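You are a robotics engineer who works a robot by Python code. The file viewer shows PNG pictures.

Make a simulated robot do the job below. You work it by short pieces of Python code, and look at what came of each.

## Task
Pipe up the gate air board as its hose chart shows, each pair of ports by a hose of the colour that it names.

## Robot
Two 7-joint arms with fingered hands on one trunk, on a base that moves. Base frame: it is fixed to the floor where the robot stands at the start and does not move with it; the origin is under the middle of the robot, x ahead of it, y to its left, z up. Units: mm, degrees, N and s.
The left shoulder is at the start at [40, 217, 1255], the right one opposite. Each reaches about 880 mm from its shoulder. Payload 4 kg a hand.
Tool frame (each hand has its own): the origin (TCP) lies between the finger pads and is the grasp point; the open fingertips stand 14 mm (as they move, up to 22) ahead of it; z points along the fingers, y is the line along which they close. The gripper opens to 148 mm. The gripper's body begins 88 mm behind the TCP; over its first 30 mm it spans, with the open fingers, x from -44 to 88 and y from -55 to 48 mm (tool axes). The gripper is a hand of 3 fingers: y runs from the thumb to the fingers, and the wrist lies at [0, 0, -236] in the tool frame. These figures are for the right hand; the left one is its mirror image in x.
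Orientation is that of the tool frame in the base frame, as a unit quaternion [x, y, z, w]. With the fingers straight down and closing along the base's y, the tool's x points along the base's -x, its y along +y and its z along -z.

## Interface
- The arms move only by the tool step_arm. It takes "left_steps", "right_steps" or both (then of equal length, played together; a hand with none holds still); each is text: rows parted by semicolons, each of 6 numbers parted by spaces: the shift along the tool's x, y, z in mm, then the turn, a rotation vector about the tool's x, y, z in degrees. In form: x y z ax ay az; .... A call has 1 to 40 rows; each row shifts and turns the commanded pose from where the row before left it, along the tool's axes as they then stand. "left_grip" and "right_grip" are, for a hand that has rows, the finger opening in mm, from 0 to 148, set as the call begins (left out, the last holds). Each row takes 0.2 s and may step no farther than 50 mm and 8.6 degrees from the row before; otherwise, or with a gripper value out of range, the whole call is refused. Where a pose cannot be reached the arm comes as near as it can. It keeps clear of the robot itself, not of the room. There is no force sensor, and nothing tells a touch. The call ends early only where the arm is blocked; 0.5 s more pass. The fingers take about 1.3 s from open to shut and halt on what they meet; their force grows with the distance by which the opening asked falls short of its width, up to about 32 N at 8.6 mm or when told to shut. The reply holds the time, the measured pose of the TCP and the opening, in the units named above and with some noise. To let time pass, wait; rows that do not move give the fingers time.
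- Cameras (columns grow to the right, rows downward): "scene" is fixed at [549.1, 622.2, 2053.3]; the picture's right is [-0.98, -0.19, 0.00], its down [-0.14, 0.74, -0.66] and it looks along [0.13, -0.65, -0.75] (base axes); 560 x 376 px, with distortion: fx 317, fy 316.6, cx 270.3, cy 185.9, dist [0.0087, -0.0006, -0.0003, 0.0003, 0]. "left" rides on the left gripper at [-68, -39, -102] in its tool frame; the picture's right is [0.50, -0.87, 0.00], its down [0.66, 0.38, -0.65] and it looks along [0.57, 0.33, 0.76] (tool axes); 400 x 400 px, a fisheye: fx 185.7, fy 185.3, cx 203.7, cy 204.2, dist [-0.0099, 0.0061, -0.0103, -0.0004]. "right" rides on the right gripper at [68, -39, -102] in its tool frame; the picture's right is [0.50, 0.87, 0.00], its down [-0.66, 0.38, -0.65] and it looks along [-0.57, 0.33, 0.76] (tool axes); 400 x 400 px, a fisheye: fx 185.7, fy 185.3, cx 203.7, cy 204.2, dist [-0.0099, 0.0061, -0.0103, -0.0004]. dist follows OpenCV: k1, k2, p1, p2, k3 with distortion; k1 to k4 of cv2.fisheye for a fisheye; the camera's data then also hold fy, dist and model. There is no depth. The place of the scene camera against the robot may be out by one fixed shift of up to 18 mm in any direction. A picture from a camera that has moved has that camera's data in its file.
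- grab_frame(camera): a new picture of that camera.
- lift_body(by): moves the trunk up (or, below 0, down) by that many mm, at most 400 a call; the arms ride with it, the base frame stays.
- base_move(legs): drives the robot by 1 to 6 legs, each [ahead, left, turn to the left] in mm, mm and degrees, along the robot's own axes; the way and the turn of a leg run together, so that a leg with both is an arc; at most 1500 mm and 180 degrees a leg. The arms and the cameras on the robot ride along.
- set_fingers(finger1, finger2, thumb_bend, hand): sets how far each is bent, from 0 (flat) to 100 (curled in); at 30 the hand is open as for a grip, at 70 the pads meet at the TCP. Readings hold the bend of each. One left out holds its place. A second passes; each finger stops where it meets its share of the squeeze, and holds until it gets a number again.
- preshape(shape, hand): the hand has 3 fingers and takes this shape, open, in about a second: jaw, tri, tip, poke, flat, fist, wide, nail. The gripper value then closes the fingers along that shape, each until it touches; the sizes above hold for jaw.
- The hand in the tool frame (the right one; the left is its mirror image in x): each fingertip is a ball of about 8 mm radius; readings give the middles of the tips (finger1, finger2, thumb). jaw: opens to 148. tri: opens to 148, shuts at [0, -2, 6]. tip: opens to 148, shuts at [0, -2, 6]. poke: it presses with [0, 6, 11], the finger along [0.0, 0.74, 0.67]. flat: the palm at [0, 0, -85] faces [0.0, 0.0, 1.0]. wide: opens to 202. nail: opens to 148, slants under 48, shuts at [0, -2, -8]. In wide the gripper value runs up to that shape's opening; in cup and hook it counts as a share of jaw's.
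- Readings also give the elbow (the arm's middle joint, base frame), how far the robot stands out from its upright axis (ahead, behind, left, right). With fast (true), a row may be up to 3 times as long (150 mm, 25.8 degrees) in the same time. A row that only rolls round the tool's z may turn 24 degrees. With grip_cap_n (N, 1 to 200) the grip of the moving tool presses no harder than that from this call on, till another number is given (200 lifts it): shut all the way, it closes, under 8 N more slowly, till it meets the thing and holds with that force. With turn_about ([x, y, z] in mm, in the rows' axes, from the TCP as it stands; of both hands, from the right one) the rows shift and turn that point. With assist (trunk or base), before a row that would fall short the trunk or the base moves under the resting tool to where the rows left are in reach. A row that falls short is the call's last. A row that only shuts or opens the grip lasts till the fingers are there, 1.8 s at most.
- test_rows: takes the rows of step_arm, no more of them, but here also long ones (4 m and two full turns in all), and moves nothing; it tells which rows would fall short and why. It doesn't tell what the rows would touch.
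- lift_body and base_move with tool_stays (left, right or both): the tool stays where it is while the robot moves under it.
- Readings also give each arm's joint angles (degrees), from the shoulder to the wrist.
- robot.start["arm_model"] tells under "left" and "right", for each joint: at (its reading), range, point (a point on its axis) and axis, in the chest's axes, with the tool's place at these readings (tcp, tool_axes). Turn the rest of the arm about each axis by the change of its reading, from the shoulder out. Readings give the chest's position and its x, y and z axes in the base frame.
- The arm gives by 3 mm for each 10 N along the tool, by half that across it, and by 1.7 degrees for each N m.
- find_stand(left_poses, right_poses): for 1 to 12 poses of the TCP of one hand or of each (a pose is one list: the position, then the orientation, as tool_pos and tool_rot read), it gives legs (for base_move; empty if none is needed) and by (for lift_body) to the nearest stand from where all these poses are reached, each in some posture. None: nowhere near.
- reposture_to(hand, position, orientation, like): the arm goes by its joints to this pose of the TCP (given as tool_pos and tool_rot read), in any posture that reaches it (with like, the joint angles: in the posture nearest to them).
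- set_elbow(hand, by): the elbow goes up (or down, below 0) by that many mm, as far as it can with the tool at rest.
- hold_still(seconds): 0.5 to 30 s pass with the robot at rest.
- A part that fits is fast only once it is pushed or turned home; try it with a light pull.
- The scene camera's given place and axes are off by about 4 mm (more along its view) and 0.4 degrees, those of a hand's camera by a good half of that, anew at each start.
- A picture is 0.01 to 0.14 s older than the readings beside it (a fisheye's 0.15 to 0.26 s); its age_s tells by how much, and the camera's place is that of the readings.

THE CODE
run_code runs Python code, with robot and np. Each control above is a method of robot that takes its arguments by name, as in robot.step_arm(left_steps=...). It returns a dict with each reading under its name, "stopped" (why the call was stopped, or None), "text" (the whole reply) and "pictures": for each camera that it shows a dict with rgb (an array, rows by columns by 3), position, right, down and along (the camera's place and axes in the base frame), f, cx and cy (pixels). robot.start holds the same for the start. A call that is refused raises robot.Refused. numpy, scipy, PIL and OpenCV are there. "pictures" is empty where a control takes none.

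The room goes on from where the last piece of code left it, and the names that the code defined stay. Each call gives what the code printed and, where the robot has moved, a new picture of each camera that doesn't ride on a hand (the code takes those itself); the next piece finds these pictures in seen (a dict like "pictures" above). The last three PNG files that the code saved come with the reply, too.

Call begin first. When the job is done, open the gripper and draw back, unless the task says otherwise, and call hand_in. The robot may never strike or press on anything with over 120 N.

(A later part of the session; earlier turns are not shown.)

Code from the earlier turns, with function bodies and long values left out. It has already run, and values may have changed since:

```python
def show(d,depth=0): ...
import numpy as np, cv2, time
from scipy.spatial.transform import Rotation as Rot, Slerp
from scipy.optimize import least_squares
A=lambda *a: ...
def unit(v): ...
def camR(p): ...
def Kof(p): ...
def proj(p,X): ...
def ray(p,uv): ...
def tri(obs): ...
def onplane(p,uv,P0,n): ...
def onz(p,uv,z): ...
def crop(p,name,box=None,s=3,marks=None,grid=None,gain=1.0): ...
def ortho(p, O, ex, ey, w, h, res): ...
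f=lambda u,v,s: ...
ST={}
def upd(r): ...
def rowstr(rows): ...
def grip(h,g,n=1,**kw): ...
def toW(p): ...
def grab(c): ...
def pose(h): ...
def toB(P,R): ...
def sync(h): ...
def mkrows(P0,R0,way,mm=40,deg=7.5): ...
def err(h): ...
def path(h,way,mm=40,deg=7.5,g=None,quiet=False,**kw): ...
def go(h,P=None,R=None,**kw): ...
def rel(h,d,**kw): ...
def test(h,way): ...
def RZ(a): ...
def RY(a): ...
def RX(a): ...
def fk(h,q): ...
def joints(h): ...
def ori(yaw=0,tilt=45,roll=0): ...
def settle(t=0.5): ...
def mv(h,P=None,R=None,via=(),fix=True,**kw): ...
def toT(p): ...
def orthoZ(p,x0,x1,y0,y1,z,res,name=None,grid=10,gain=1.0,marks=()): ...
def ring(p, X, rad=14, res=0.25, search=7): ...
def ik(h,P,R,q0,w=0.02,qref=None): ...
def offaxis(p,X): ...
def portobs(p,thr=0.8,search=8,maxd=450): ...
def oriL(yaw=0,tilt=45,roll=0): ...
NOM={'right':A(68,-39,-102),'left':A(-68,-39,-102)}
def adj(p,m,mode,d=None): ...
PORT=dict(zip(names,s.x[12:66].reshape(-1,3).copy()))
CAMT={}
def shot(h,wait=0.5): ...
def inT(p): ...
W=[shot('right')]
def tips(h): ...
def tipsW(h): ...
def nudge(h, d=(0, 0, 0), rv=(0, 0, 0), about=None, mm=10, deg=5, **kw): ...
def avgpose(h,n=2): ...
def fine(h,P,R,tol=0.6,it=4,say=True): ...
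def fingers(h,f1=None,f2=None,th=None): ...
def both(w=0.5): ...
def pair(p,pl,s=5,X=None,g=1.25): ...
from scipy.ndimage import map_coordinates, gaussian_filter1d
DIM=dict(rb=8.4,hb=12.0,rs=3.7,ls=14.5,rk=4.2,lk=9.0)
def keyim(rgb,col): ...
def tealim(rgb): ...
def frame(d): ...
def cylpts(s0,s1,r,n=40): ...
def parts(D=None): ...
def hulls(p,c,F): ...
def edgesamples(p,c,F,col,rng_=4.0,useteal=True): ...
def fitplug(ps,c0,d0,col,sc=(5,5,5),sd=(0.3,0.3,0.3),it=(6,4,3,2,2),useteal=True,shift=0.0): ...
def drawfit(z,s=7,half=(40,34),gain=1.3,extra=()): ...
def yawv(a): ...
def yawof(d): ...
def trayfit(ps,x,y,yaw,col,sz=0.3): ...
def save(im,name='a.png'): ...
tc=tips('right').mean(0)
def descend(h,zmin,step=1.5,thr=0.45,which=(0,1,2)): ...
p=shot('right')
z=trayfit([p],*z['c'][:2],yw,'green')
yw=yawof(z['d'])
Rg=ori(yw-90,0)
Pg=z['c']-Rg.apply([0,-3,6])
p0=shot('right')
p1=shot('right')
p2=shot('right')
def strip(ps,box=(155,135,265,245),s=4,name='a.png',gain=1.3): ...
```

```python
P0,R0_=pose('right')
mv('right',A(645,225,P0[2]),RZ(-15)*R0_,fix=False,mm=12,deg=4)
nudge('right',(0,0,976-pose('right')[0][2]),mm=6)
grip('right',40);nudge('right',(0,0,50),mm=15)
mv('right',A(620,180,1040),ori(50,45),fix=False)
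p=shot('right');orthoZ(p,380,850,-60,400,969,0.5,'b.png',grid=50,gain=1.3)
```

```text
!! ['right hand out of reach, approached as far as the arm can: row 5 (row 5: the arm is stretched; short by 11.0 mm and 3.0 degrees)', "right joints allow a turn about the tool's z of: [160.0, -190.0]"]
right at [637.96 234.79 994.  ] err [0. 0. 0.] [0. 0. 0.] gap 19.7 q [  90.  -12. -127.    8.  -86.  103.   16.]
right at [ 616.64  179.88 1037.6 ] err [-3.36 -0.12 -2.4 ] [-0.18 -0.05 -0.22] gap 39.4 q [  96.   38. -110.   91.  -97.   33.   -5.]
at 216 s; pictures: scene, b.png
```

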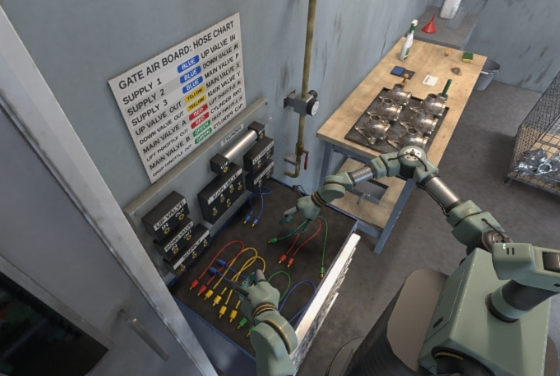

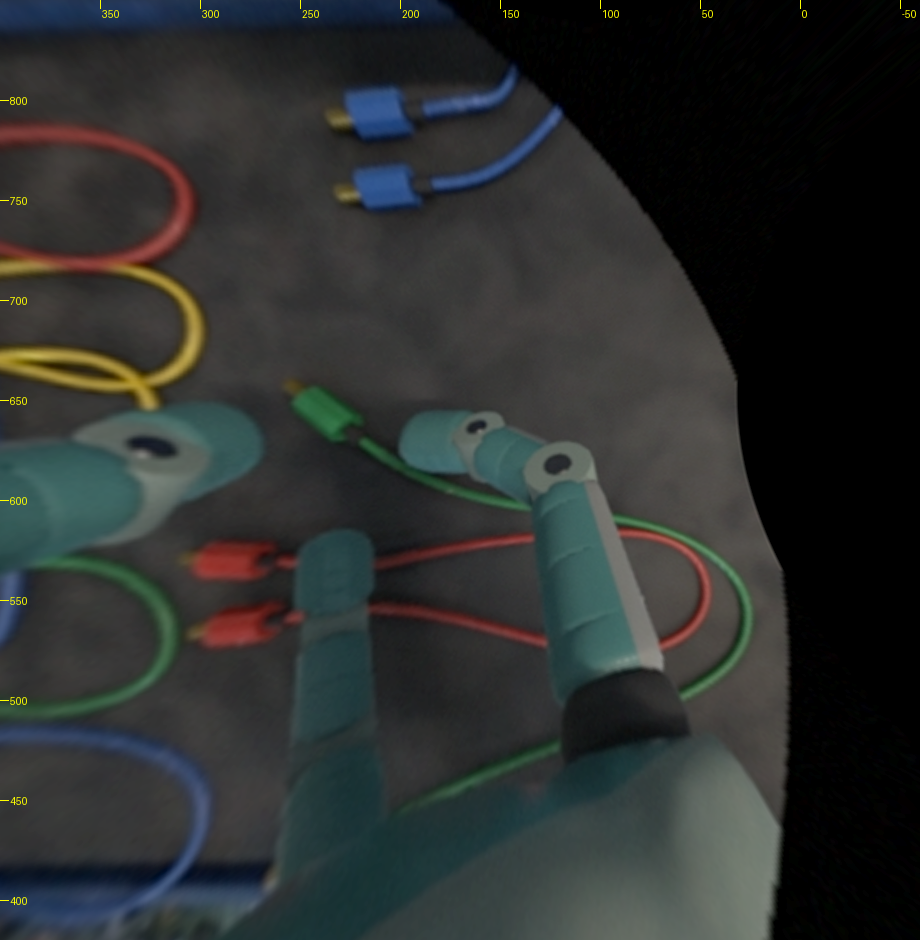

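```python
z=trayfit([p],642,237,50,'green');yw=yawof(z['d'])
Rg=ori(yw,52);Pg=z['c']-5*z['d']-Rg.apply([0,6.5,5])
for ref in (joints('right'),A(80,20,-70,80,-130,50,0),A(110,30,-130,80,-90,50,0)):
    q,e=ik('right',Pg,Rg,ref);print(q.round(),e.round(2),fk('right',q)[2][3:6].round().tolist())
sync('right');print(test('right',[(Pg+A(0,0,30),Rg),(Pg,Rg)]))
RL=ori(-60,55,60);cam=A(590,400,1130);PL=cam-RL.apply(NOM['left']);print(PL)
sync('left');print(test('left',[(PL,RL)]))
```

```text
plug [642.79 233.87 970.9 ] yaw 52.1 [(50, 15)] rms 0.28
[  84.   31. -106.   81.  -94.   22.  -10.] 0.01 [[336.0, -99.0, 1218.0], [413.0, -54.0, 1187.0], [526.0, 83.0, 1124.0]]
[  66.   31.  -73.   81. -116.   45.  -21.] 0.01 [[314.0, -98.0, 1134.0], [396.0, -53.0, 1124.0], [526.0, 83.0, 1124.0]]
[  88.   30. -113.   81.  -87.   16.  -10.] 0.01 [[341.0, -94.0, 1236.0], [416.0, -50.0, 1201.0], [526.0, 83.0, 1124.0]]
every row is in reach
right fingertips at the last pose, as now bent (base frame): [[687.0, -64.0, 965.0], [665.0, -23.0, 965.0], [699.0, -31.0, 999.0]]
[ 609.1   366.47 1007.28]
every row is in reach
left fingertips at the last pose, as now bent (base frame): [[709.0, 90.0, 1007.0], [704.0, 95.0, 1000.0], [700.0, 90.0, 1007.0]]
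at 216 s; pictures: scene
```

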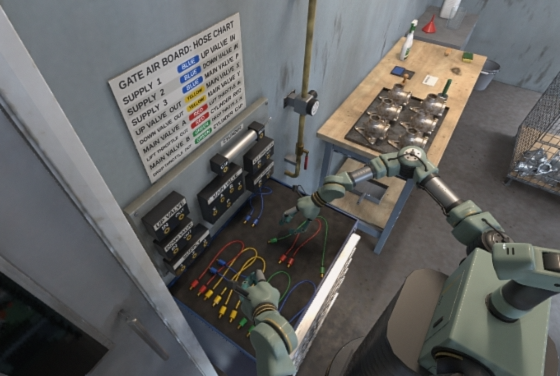

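```python
mv('left',PL+A(0,0,20),RL,fix=False)
upd(robot.set_elbow(hand='right',by=-80));print(joints('right'))
grip('right',28)
mv('right',Pg+A(0,0,30),Rg,fix=False)
p,pl=both();z=trayfit([p],*z['c'][:2],yw,'green');z_=trayfit([pl],*z['c'][:2],yw,'green');yw=yawof(z['d'])
Rg=ori(yw,52);Pg=z['c']-5*z['d']-Rg.apply([0,6.5,5])
fine('right',Pg+A(0,0,20),Rg,tol=1);nudge('right',(0,0,-10));fine('right',Pg+A(0,0,9),Rg,tol=0.8);print(tipsW('right'))
p,pl=both();I=[pair(p,pl)]
grip('right',18);print(tips('right'))
descend('right',966,which=(0,1))
p,pl=both();I.append(pair(p,pl));save(np.hstack(I))
```

```text
left at [ 607.    367.35 1025.  ] err [-2.1   0.89 -2.28] [ 0.    0.02 -0.18] gap 0.0 q [ 77.  42. -86.  89. -90.  37. -93.]
[  78.5   39.5  -80.    91.5 -115.    55.8  -13.3]
right at [ 639.5   230.45 1010.8 ] err [-0.26  0.47  1.63] [ 0.11  0.03 -0.05] gap 27.9 q [  72.   33.  -77.   85. -114.   46.  -15.]
plug [644.2  234.78 970.91] yaw 52.7 [(33, 19)] rms 0.39
plug [643.58 237.46 970.92] yaw 56.5 [(35, 18)] rms 0.64
right fine [642.18 230.29 997.7 ] left [-0.98  0.56  1.49] 3
right fine [641.5  230.87 989.4 ] left [-0.29 -0.01 -1.21] 3
[[ 654.42  217.53  976.18]
 [ 625.59  240.89  977.33]
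 [ 653.04  245.6  1003.86]]
[[ 11.5   6.4   4.7]
 [-11.1   5.9   5.1]
 [  0.4 -15.4   5. ]]
touch [3.21 4.05 1.78] tips z [978.05 977.77 996.59]
at 235 s; pictures: scene, a.png
```

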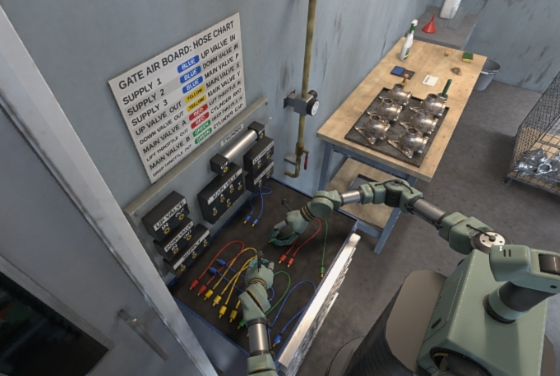

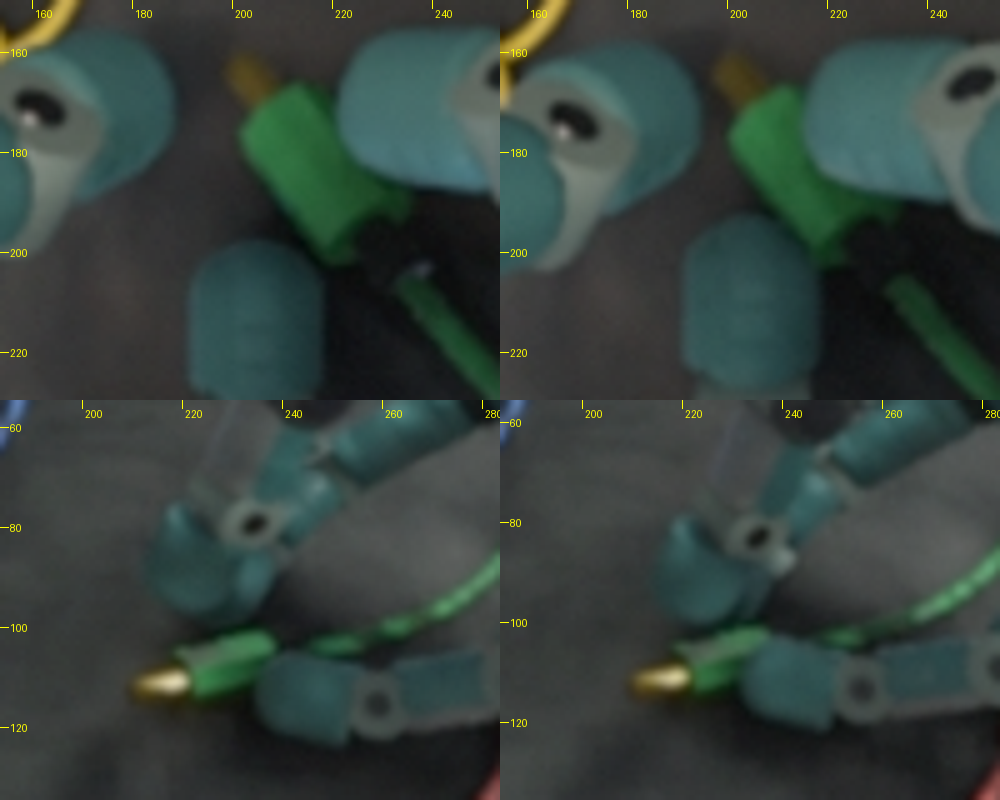

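```python
settle(1);print(tips('right'))
nudge('right',2*z['d'])
descend('right',966,which=(0,1))
p,pl=both();I=[pair(p,pl)];print(tips('right'),pose('right')[0]-Pg)
save(np.hstack(I))
```

```text
[[ 14.7   8.5   6.1]
 [-14.3   7.8   6.7]
 [ -0.1 -16.    6.6]]
touch [0.   1.07 0.  ] tips z [974.09 974.45 993.21]
[[ 14.7   8.5   6.1]
 [-15.2   8.1   6.2]
 [ -0.1 -16.    6.6]] [2.77 2.6  5.21]
at 238 s; pictures: scene, a.png
```

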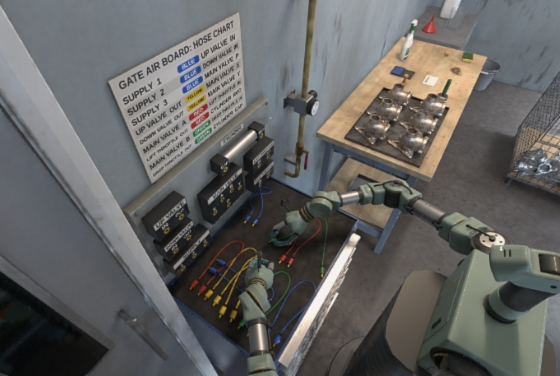

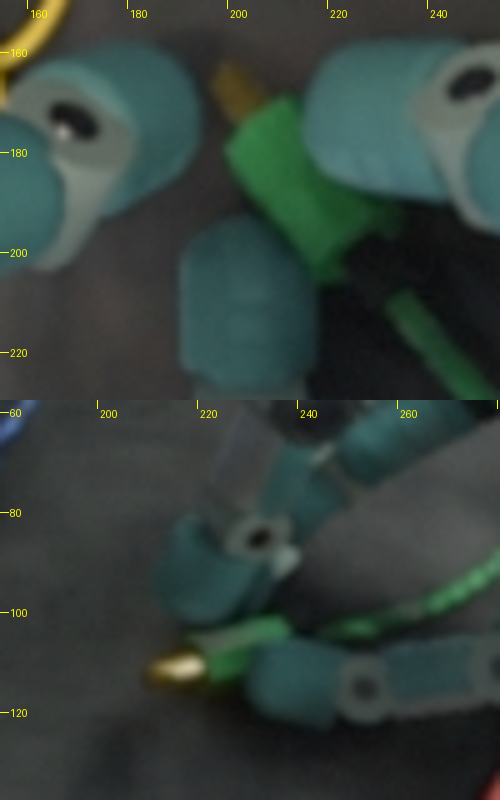

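```python
nudge('right',(0,0,-1.5));settle();print(tips('right'),pose('right')[0]-Pg)
I=[]
grip('right',0,grip_cap_n=6);settle(1);I.append(pair(*both()));print(tips('right'),ST['right_finger_gap'])
nudge('right',(0,0,12),mm=4);I.append(pair(*both()));print(tips('right'),ST['right_finger_gap'])
save(np.hstack(I))
```

```text
[[ 14.7   8.5   6.1]
 [-14.7   8.9   6.1]
 [ -0.1 -16.    6.6]] [2.76 2.38 5.21]
[[ 12.8   5.1   4.1]
 [-11.7   5.5   5. ]
 [ -0.7  -2.7   3.3]] 6.0
[[ 11.9   6.3   4.6]
 [-11.7   5.5   5. ]
 [ -0.7  -2.7   3.3]] 7.2
at 244 s; pictures: scene, a.png
```

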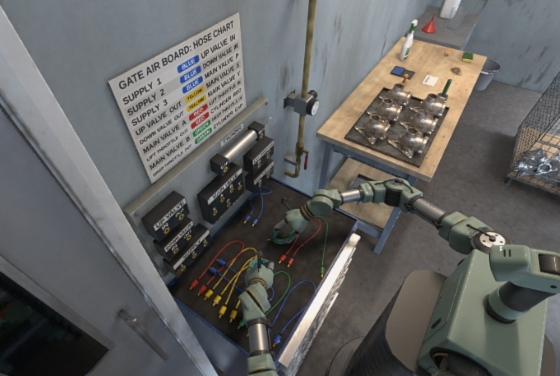

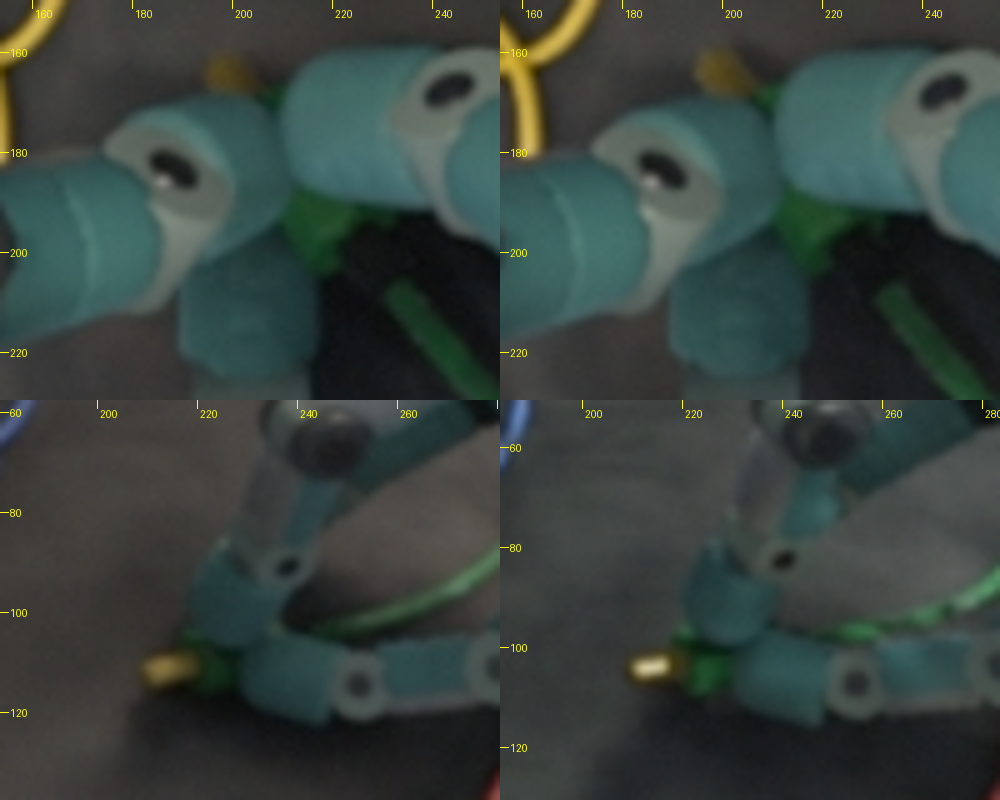

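```python
I=[]
for cap in (12,20,32):
    grip('right',0,n=3,grip_cap_n=cap);settle(1);I.append(pair(*both()));print(cap,tips('right').ravel(),ST['right_finger_gap'])
save(np.hstack(I))
```

```text
12 [ 11.7   5.9   5.1 -12.4   4.8   4.5   0.   -2.2   3. ] 6.4
20 [ 6.8  4.8  5.8 -7.   3.8  7.1  0.3 -1.7  4.1] 0.0
32 [ 6.   6.2  5.6 -5.6  6.6  6.3 -0.1 -0.4  3.6] 0.0
at 250 s; pictures: scene, a.png
```

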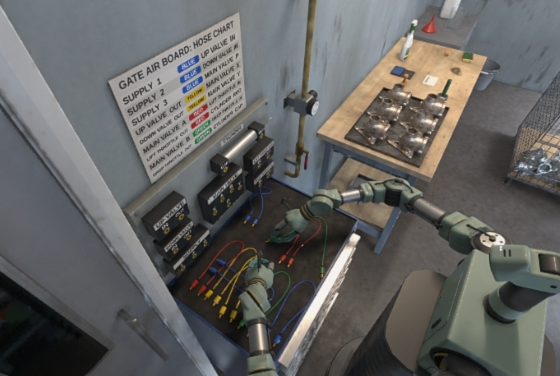

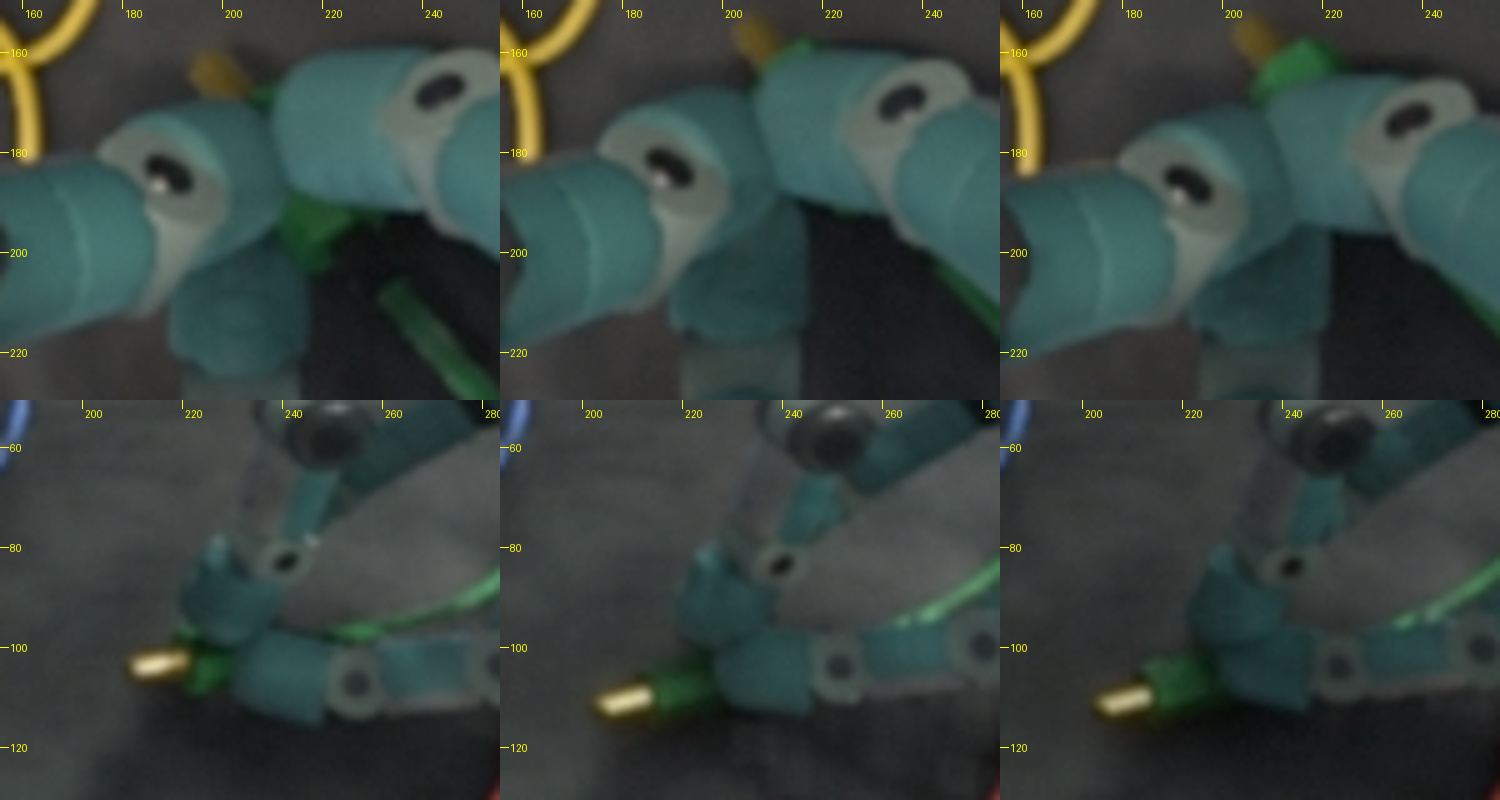

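```python
src7=r'''
def gset(h,g,cap=None,t=0.8):
    grip(h,g,**({'grip_cap_n':cap} if cap else {}));settle(t)
def setcap(h,cap): upd(robot.step_arm(**{h+'_steps':rowstr([[0]*6]*2)},grip_cap_n=cap))
def slant_pre(h,z,tilt=52,s=-2.0):
    R=ori(yawof(z['d']),tilt);return z['c']+s*z['d']-R.apply([0,6.5,5]),R
def slant_down(h,z,col,tilt=52,s=-2.0,refit=True):
    P,R=slant_pre(h,z,tilt,s)
    gset(h,30,cap=12)
    mv(h,P+A(0,0,30),R,fix=False)
    if refit:
        p=shot(h);z=trayfit([p],*z['c'][:2],yawof(z['d']),col);save(drawfit(z),'fit.png');P,R=slant_pre(h,z,tilt,s)
    fine(h,P+A(0,0,20),R,tol=1.5,it=2,say=False);nudge(h,(0,0,-10));fine(h,P+A(0,0,9),R,tol=0.9,it=3)
    gset(h,20,t=1.0)
    descend(h,970,which=(0,1),step=1.2)
    return z
'''
open('lib7.py','w').write(src7); exec(src7)
nudge('right',(-10,-10,25));gset('right',40)
p=shot('right');z=trayfit([p],648,243,52,'green');save(drawfit(z),'b.png')
```

```text
plug [652.17 238.24 970.93] yaw 51.8 [(32, 20)] rms 0.32
at 254 s; pictures: scene, b.png
```

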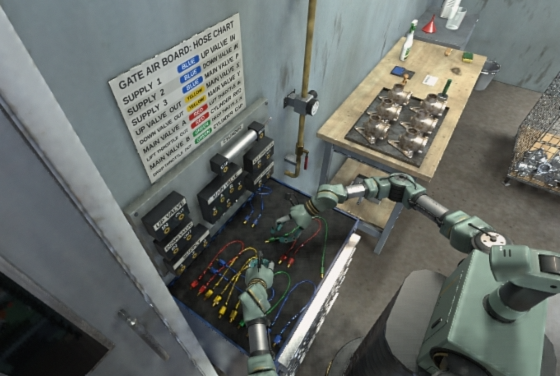

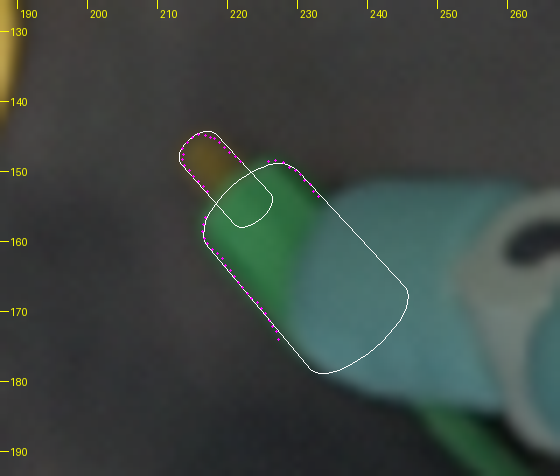

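```python
def slant_down(h,z,col,tilt=52,s=-2.0):
    P,R=slant_pre(h,z,tilt,s)
    gset(h,40,cap=12)
    mv(h,P+A(0,0,30),R,fix=False)
    fine(h,P+A(0,0,24),R,tol=2,it=1,say=False);nudge(h,(0,0,-8))
    p=shot(h);z=trayfit([p],*z['c'][:2],yawof(z['d']),col);save(drawfit(z),'fit.png');P,R=slant_pre(h,z,tilt,s)
    gset(h,28)
    fine(h,P+A(0,0,9),R,tol=0.9,it=3)
    gset(h,20,t=1.0)
    descend(h,970,which=(0,1),step=1.2)
    return z
z=slant_down('right',z,'green')
nudge('right',(0,0,-1.5));I=[pair(*both())]
gset('right',0,cap=6,t=1);print(tips('right').ravel(),ST['right_bend'],pose('right')[0])
fingers('right',80,80);setcap('right',16);fingers('right',80,80)
I.append(pair(*both()))
nudge('right',(0,0,12),mm=4);I.append(pair(*both(2)));print(tips('right').ravel(),ST['right_bend'])
save(np.hstack(I))
```

```text
right at [ 653.87  238.81 1009.2 ] err [2.89 2.09 0.06] [0.22 0.11 0.35] gap 40.1 q [  72.   31.  -77.   80. -112.   46.  -19.]
plug [653.11 237.84 970.7 ] yaw 55.5 [(55, 22)] rms 0.28
right fine [652.6  235.43 989.4 ] left [-0.58  0.82 -1.37] 2
no touch, tips z [970.34 969.55 991.51]
[ 14.3   7.8   5.4 -12.7   7.1   4.7   0.1  -7.6   5. ] [66.0, 67.0, 69.0] [651.48 235.5  979.8 ]
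right bend [65.0, 66.0, 70.0] tips [[15.0, 8.3, 5.9], [-13.8, 7.6, 5.8], [0.1, -5.8, 4.5]]
right bend [66.0, 67.0, 70.0] tips [[13.2, 7.1, 5.6], [-12.9, 5.3, 6.2], [0.4, -5.6, 5.2]]
[ 13.2   7.1   5.6 -12.9   5.3   6.2   0.4  -5.6   5.2] [66.0, 67.0, 70.0]
at 279 s; pictures: scene, fit.png, a.png
```

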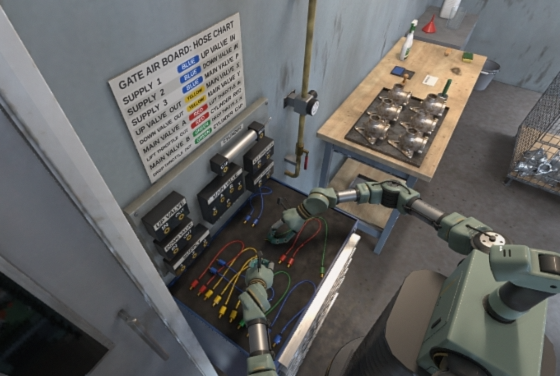

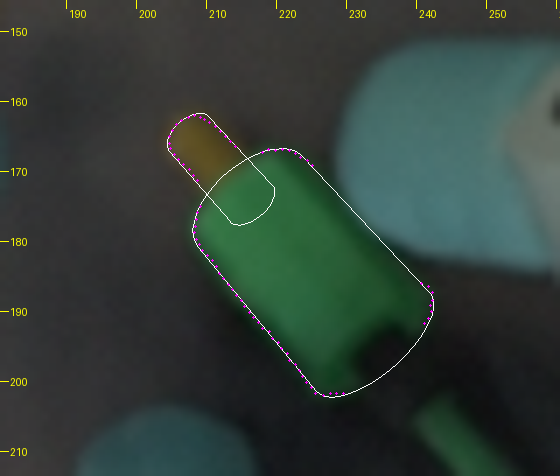

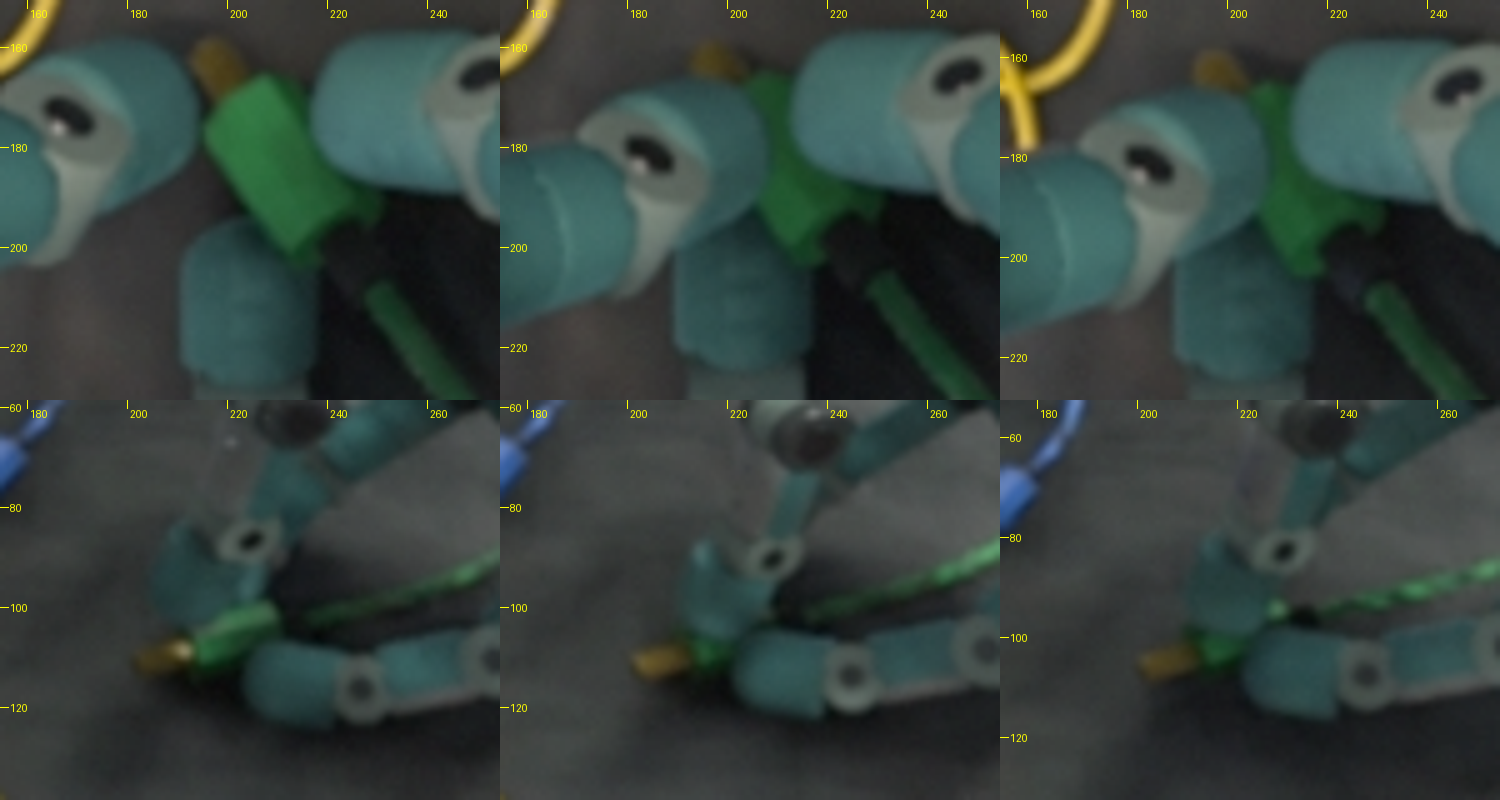

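```python
def lookpose(h,X,off,roll):
    d=-unit(off);R=ori(yawof(d),np.degrees(np.arccos(-d[2])),roll);return A(X)+A(off)-R.apply(NOM[h]),R
NB=yawv(0.8)
X=PORT['DRI'];Ri=ori(0.8,52)
mv('left',A(560,430,1200),RL,fix=False)
mv('right',X-NB*75+A(0,0,8),Ri,via=[(A(660,200,1060),ori(40,52))],fix=False,mm=20,deg=4)
PL,RL=lookpose('left',X-NB*35,A(-70,140,80),-120);print(PL)
sync('left');way=[(A(600,400,1260),ori(-55,60,-30)),(PL+A(-40,80,40),RL),(PL,RL)];print(test('left',way))
print(tips('right').ravel());crop(shot('right'),'a.png',s=2,grid=20)
```

```text
left at [ 564.41  428.06 1202.  ] err [ 4.41 -1.94  2.  ] [-0.11  0.2  -0.12] gap 0.0
left at [ 564.41  428.06 1202.  ] err [ 4.41 -1.94  2.  ] [-0.11  0.2  -0.12] gap 0.0 q [ 96.  53. -84.  98. -84.  55. -93.]
right at [ 714.31  119.7  1116.8 ] err [ 0.13 -1.24  3.41] [-0.22  0.12 -0.19] gap 4.4 q [  86.   30.  -82.   86. -161.   79.   39.]
[ 740.95  148.45 1208.77]
left hand would fall short: row 8 (row 8: the arm is stretched; short by 26.0 mm and 0.0 degrees; no clear posture reaches the last pose from here; it does with the base 100.0 mm ahead and 0.0 to the left; it does with the tool turned by [-7.0, -14.0, 26.0] degrees about the base axes; with assist the robot looks for a place from which the rows are in reach)
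left fingertips at the last pose, as now bent (base frame): [[735.0, -161.0, 1201.0], [740.0, -165.0, 1209.0], [744.0, -160.0, 1202.0]]
[ 13.2   7.1   5.6 -12.9   5.3   6.2   0.3  -5.9   3.5]
at 285 s; pictures: scene, a.png
```

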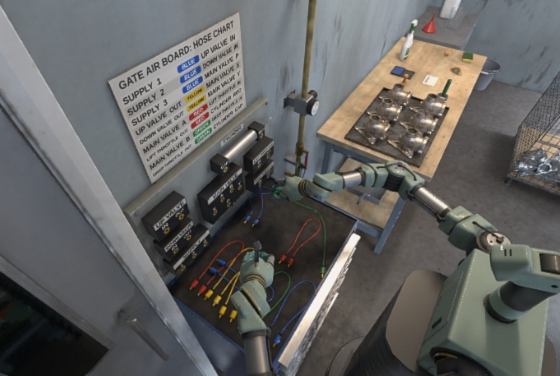

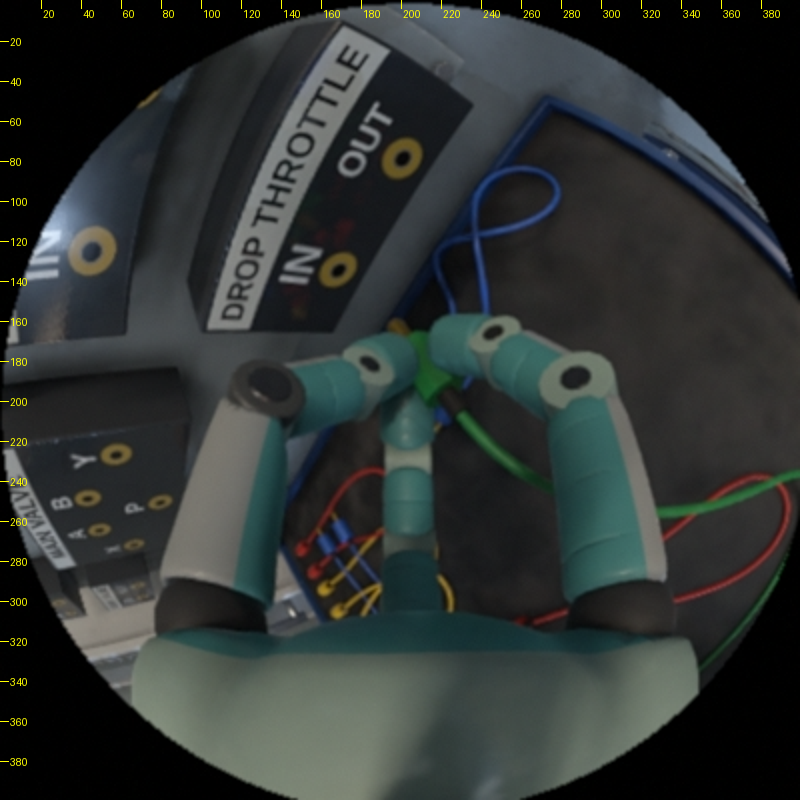

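```python
PL,RL=lookpose('left',X-NB*35,A(-70,165,80),60);print(PL)
sync('left');print(test('left',[(PL,RL)]))
mv('left',PL,RL,fix=False)
p,pl=both()
P,R=pose('right');c0=P+R.apply([0,6,8]);d0=R.apply([0,-np.sin(np.radians(38)),np.cos(np.radians(38))])
z=fitplug([p,pl],c0,d0,'green');print(z['c'],z['d'],z['n'],z['rms'],R.inv().apply(z['c']-P),R.inv().apply(z['d']))
save(drawfit(z,8));crop(pl,'b.png',s=3,grid=20,marks=proj(pl,list(PORT.values())))
```

```text
[ 707.87  230.08 1072.23]
every row is in reach
left fingertips at the last pose, as now bent (base frame): [[746.0, -75.0, 1070.0], [741.0, -71.0, 1062.0], [737.0, -74.0, 1070.0]]
left at [ 707.78  228.39 1068.9 ] err [-0.08 -1.69 -3.33] [0.25 0.34 0.21] gap 0.0 q [  76.   12.  -72.   45.  -72.   50. -132.]
[ 719.8   115.54 1112.31] [ 0.91  0.08 -0.41] [(15, 8), (4, 24)] 0.952585283589801 [ 1.89 -0.77  7.14] [-0.07 -0.24  0.97]
at 288 s; pictures: scene, a.png, b.png
```

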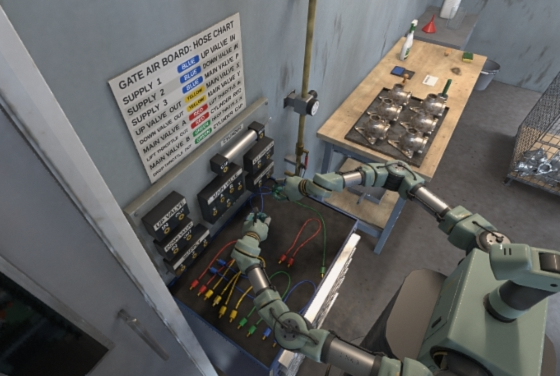

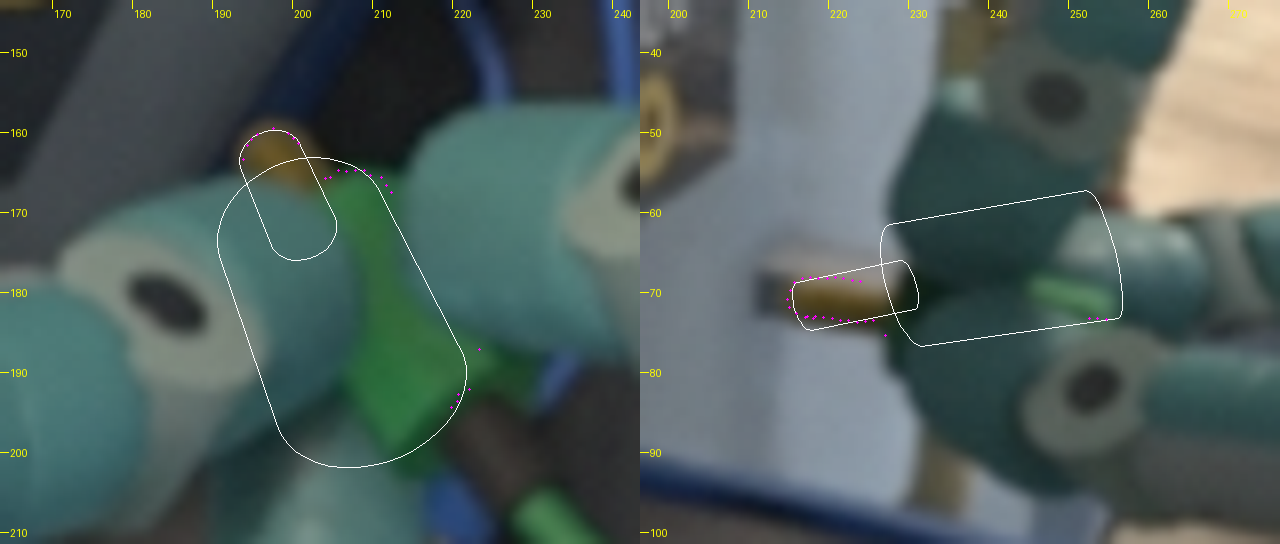

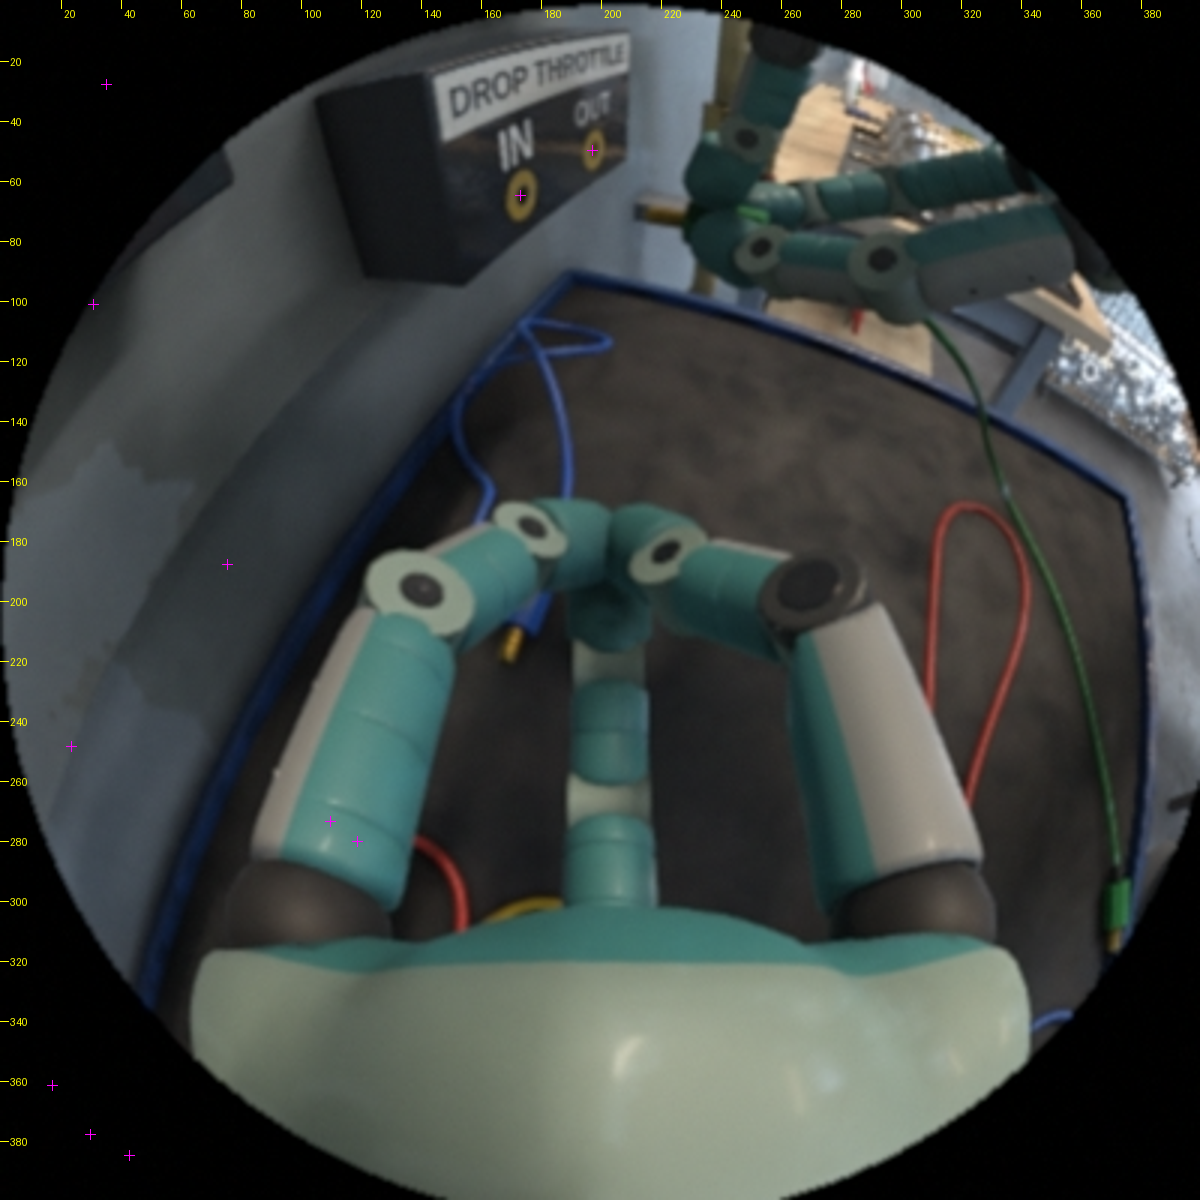

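```python
LT=DIM['hb']+DIM['ls'];LH=20.8
def axis_from(p,tip,uvh,d0):
    r=ray(p,uvh);o=p['position'];b=r@(o-tip);disc=b*b-((o-tip)@(o-tip)-(LT+LH)**2)
    sol=[unit(tip-(o+r*(-b+s*np.sqrt(max(disc,0))))) for s in(1,-1)]
    return max(sol,key=lambda d:d@d0)
tip,e=tri([(p,(197.7,163.2)),(pl,(215.5,70.7))]);d=axis_from(p,tip,(228.5,206.5),d0)
print(tip,e,d,R.inv().apply(tip-LT*d-P),R.inv().apply(d))
def parts(D=None):
    D=D or DIM
    return {'body':cylpts(-D['hb'],D['hb'],D['rb']),'stem':cylpts(D['hb'],D['hb']+D['ls'],D['rs']),'boot':cylpts(-LH,-D['hb'],D['rk']),'hose':cylpts(-LH-5,-LH,2.5)}
def edgesamples(p,c,F,col,rng_=4.0,useteal=True):
    H=hulls(p,c,F);out=[];teal=tealim(p['rgb'])
    behind=(p['position']-c)@F[:,0]<-LH
    for k in('body','stem','hose'):
        if k=='hose' and not behind: continue
        K=keyim(p['rgb'],'brass' if k=='stem' else col);uv,m=H[k];cen=uv.mean(0)
        uv=np.vstack([uv,uv[:1]]);m=np.vstack([m,m[:1]]);L=np.r_[0,np.cumsum(np.linalg.norm(np.diff(uv,axis=0),axis=1))]
        for s in np.arange(0.5,L[-1],1.0):
            i=min(np.searchsorted(L,s)-1,len(uv)-2);t=(s-L[i])/(L[i+1]-L[i]+1e-9)
            q=uv[i]*(1-t)+uv[i+1]*t;mm=m[i]*(1-t)+m[i+1]*t;e=unit(uv[i+1]-uv[i]);n=A(e[1],-e[0])
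            if n@(q-cen)<0:n=-n
            if k=='hose':
                if mm[0]<-LH-4: continue
            elif any(cv2.pointPolygonTest(H[o][0].astype(np.float32),(float(q[0]),float(q[1])),True)>-1.8 for o in H if o!=k): continue
            ts=np.arange(-rng_-1.5,rng_+1.51,0.25);xy=q[None]+ts[:,None]*n
            if xy.min()<1 or xy.max()>398: continue
            pr=map_coordinates(K,[xy[:,1],xy[:,0]],order=1)
            g=-gaussian_filter1d(pr,2.0,order=1,mode='nearest')*4
            g2=g*(np.abs(ts)<=rng_)*np.exp(-(ts/(2*rng_))**2)
            j=g2.argmax()
            if g[j]<3 or j<6 or j>len(ts)-7: continue
            if pr[j+6]>0.55*pr[j-6]: continue
            if useteal and map_coordinates(teal,[xy[max(j-8,0):j+13,1],xy[max(j-8,0):j+13,0]],order=0).max()>0: continue
            w=np.clip(g[j-5:j+6],0,None)**2;tt=(ts[j-5:j+6]*w).sum()/w.sum()
            out.append((mm,q+tt*n,n,k))
    return out
z=fitplug([p,pl],tip-LT*d,d,'green',it=(2.5,2,2),sc=(2,2,2),sd=(.1,.1,.1),shift=0.7);print(z['tip'],z['d'],z['n'],z['rms'],z['off'],R.inv().apply(z['c']-P),R.inv().apply(z['d']))
save(drawfit(z,8))
for v in W:
    zz=fitplug([v],(484,224.5,971),yawv(92),'green',sc=(8,8,.01),sd=(.3,.3,.01));print([round(float((q-proj(v,zz['c']+zz['F']@m)[0])@n),1) for m,q,n,k in zz['S'][0] if k=='hose'])
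```

```text
[ 743.75  117.51 1102.2 ] [1.3, 1.0] [ 1.    0.01 -0.06] [ 0.02  6.82 11.33] [ 0.01 -0.57  0.82]
[ 742.78  116.65 1103.18] [ 1.    0.01 -0.03] [(6, 16), (0, 26)] 0.5474797651588834 [[ 0.    0.  ]
 [-0.85 -0.26]] [ 0.96  7.37 10.46] [ 0.  -0.6  0.8]
[]
[]
[-1.1, -1.1, -1.1, -0.6, -0.5, -0.4, -0.7, -0.4, -0.3, -0.1, -0.0, -0.0]
at 288 s; pictures: a.png
```

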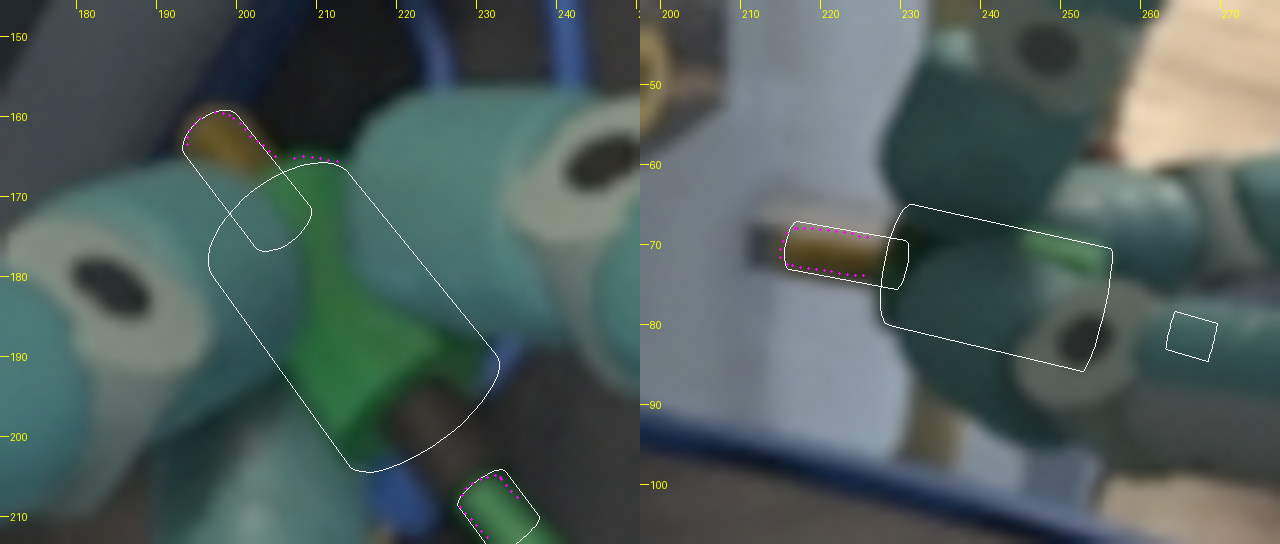

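```python
src8=r'''
def reg(p,near=None,skip=(),maxd=330,say=False):
    o={}
    for k,Xp in PORT.items():
        if k in skip or k in USED or offaxis(p,Xp)>59 or np.linalg.norm(Xp-p['position'])>maxd: continue
        if abs(unit(Xp-p['position'])@NB)<0.3: continue
        uv,c,Y=ring(p,Xp,search=4)
        if c>0.8 and np.abs(Y-Xp).max()<3.9: o[k]=uv
    q=dict(p);q['regs']=list(o);q['dreg']=np.zeros(6)
    if not o: return q
    def mk(x):
        q['position']=p['position']+x[:3];M=Rot.from_rotvec(x[3:],degrees=True).as_matrix()@camR(p);q['right'],q['down'],q['along']=M.T;return q
    w=A([0.15 if k==near else 0.3 for k in o])[:,None]
    s=least_squares(lambda x:np.r_[((proj(mk(x),[PORT[k] for k in o])-A(list(o.values())))/w).ravel(),x[:3]/0.8,x[3:]/0.08],np.zeros(6),loss='soft_l1',f_scale=2)
    q=dict(mk(s.x));q['dreg']=s.x
    if say: print(p['cam'],'reg',list(o),s.x[:3],'res',np.abs(s.fun[:-6].reshape(-1,2)*w).max().round(2))
    return q
def toolof(p):
    c,M=CAMT[p['cam']];R=Rot.from_matrix(camR(p)@M.T);return p['position']-R.apply(c),R
HELD={}
def measure(h,port,col,o=None,show='a.png',it=(3,2,2)):
    o=o or('left' if h=='right' else 'right')
    po=reg(shot(o),port,say=True);ph=reg(shot(h,0),port,say=True)
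    P,R=toolof(ph);c0=P+R.apply(HELD['c']);d0=R.apply(HELD['d'])
    z=fitplug([ph,po],c0,d0,col,it=it,sc=(2,2,2),sd=(.1,.1,.1),shift=0.3)
    HELD['c']=R.inv().apply(z['c']-P);HELD['d']=R.inv().apply(z['d']);HELD['tip']=HELD['c']+LT*HELD['d']
    e=z['tip']-PORT[port]
    print('tip-port',e,'d',z['d'].round(3),z['n'],'rms %.2f'%z['rms'],'held tip',HELD['tip'],HELD['d'])
    if show: save(drawfit(z,7,half=(50,40),extra=[PORT[port]]),show)
    return z
def lineup(h,z,port,gap):
    rv=np.cross(z['d'],NB);rv=np.degrees(np.arcsin(np.linalg.norm(rv)))*unit(rv)
    if np.linalg.norm(rv)<1.5: rv=np.zeros(3)
    nudge(h,PORT[port]-NB*gap-z['tip'],rv,about=z['tip'])
'''
USED=set()
open('lib8.py','w').write(src8); exec(src8)
HELD.update(c=R.inv().apply(z['c']-P),d=R.inv().apply(z['d']))
z=measure('right','DRI','green');lineup('right',z,'DRI',14)
z=measure('right','DRI','green')
```

```text
left reg ['DRI', 'DRO'] [0.56 0.2  0.02] res 0.11
right reg ['DRI', 'DRO', 'P', 'Y', 'LI', 'A', 'B'] [0.45 0.25 0.43] res 0.45
tip-port [-45.22  -4.67  -2.44] d [ 1.   -0.   -0.01] [(5, 13), (0, 26)] rms 0.63 held tip [ 0.72 -8.03 30.68] [ 0.01 -0.61  0.79]
left reg ['DRI'] [0.42 0.2  0.12] res 0.02
right reg ['DRI', 'DRO', 'Y', 'LI', 'B'] [ 1.22 -0.39  0.9 ] res 0.29
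tip-port [-15.43  -0.72   1.07] d [ 1.   -0.01  0.01] [(5, 16), (0, 22)] rms 0.42 held tip [ 0.56 -8.55 30.03] [ 0.02 -0.62  0.78]
at 290 s; pictures: scene, a.png
```

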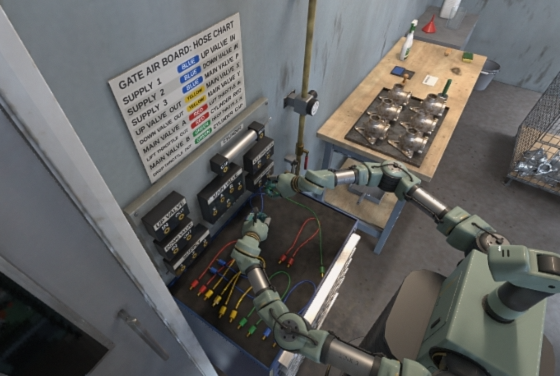

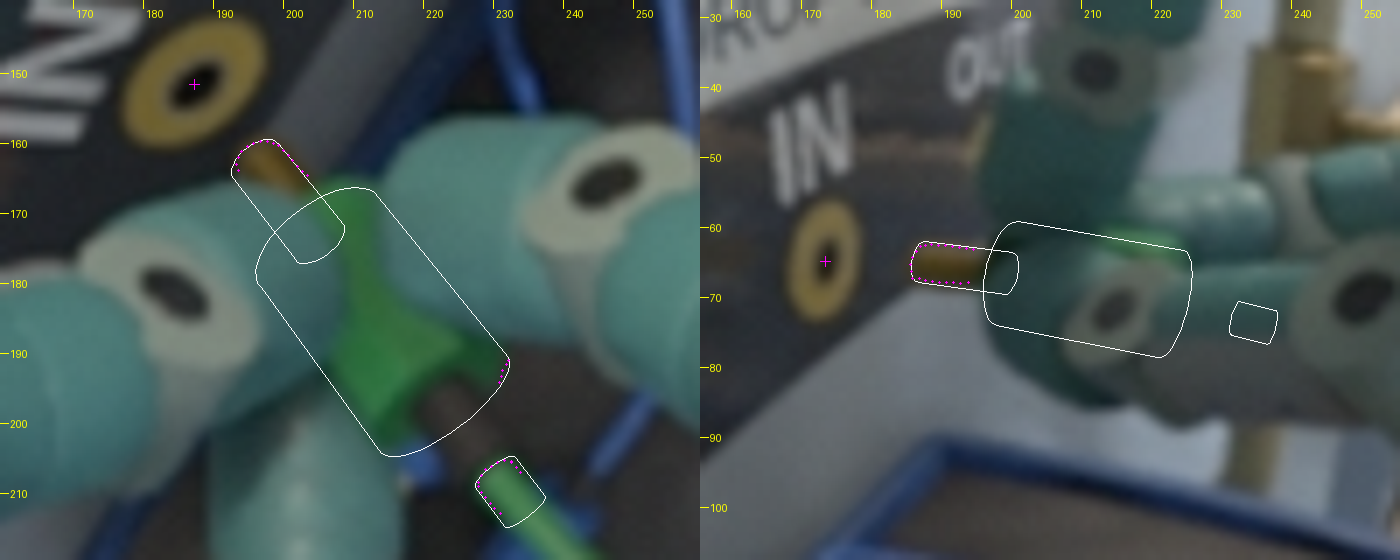

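```python
def where(h,port):
    p=reg(shot(h),skip=(port,));P,R=toolof(p);return P+R.apply(HELD['tip'])-PORT[port],p
lineup('right',z,'DRI',6)
e,p=where('right','DRI');print(e,p['regs'],pose('right')[0])
I=[pair(*both(),X=PORT['DRI']-NB*12,s=4)]
nudge('right',(5,-e[1]*.7,-e[2]*.7),mm=3)
e,p=where('right','DRI');print(e,pose('right')[0],tips('right').ravel());I.append(pair(*both(),X=PORT['DRI']-NB*12,s=4))
for i in range(2):
    nudge('right',NB*3,mm=3);e,p=where('right','DRI');print(e,pose('right')[0],tips('right').ravel());I.append(pair(*both(),X=PORT['DRI']-NB*12,s=4))
save(np.hstack(I))
```

```text
[-5.1   0.66  0.29] ['DRO', 'Y', 'LI', 'B'] [ 754.61  124.21 1117.3 ]
[-0.62  1.04 -0.81] [ 759.39  123.22 1116.7 ] [ 13.2   7.1   5.6 -12.9   5.3   6.2   0.3  -5.9   3.5]
[-0.17  0.54 -0.59] [ 759.52  122.41 1116.5 ] [ 13.2   7.1   5.6 -12.9   5.3   6.2   0.3  -5.9   3.5]
[3.23 0.44 0.55] [ 762.63  122.77 1117.5 ] [ 13.2   7.1   5.6 -12.4   5.5   5.5   0.   -3.5   3.8]
at 297 s; pictures: scene, a.png
```

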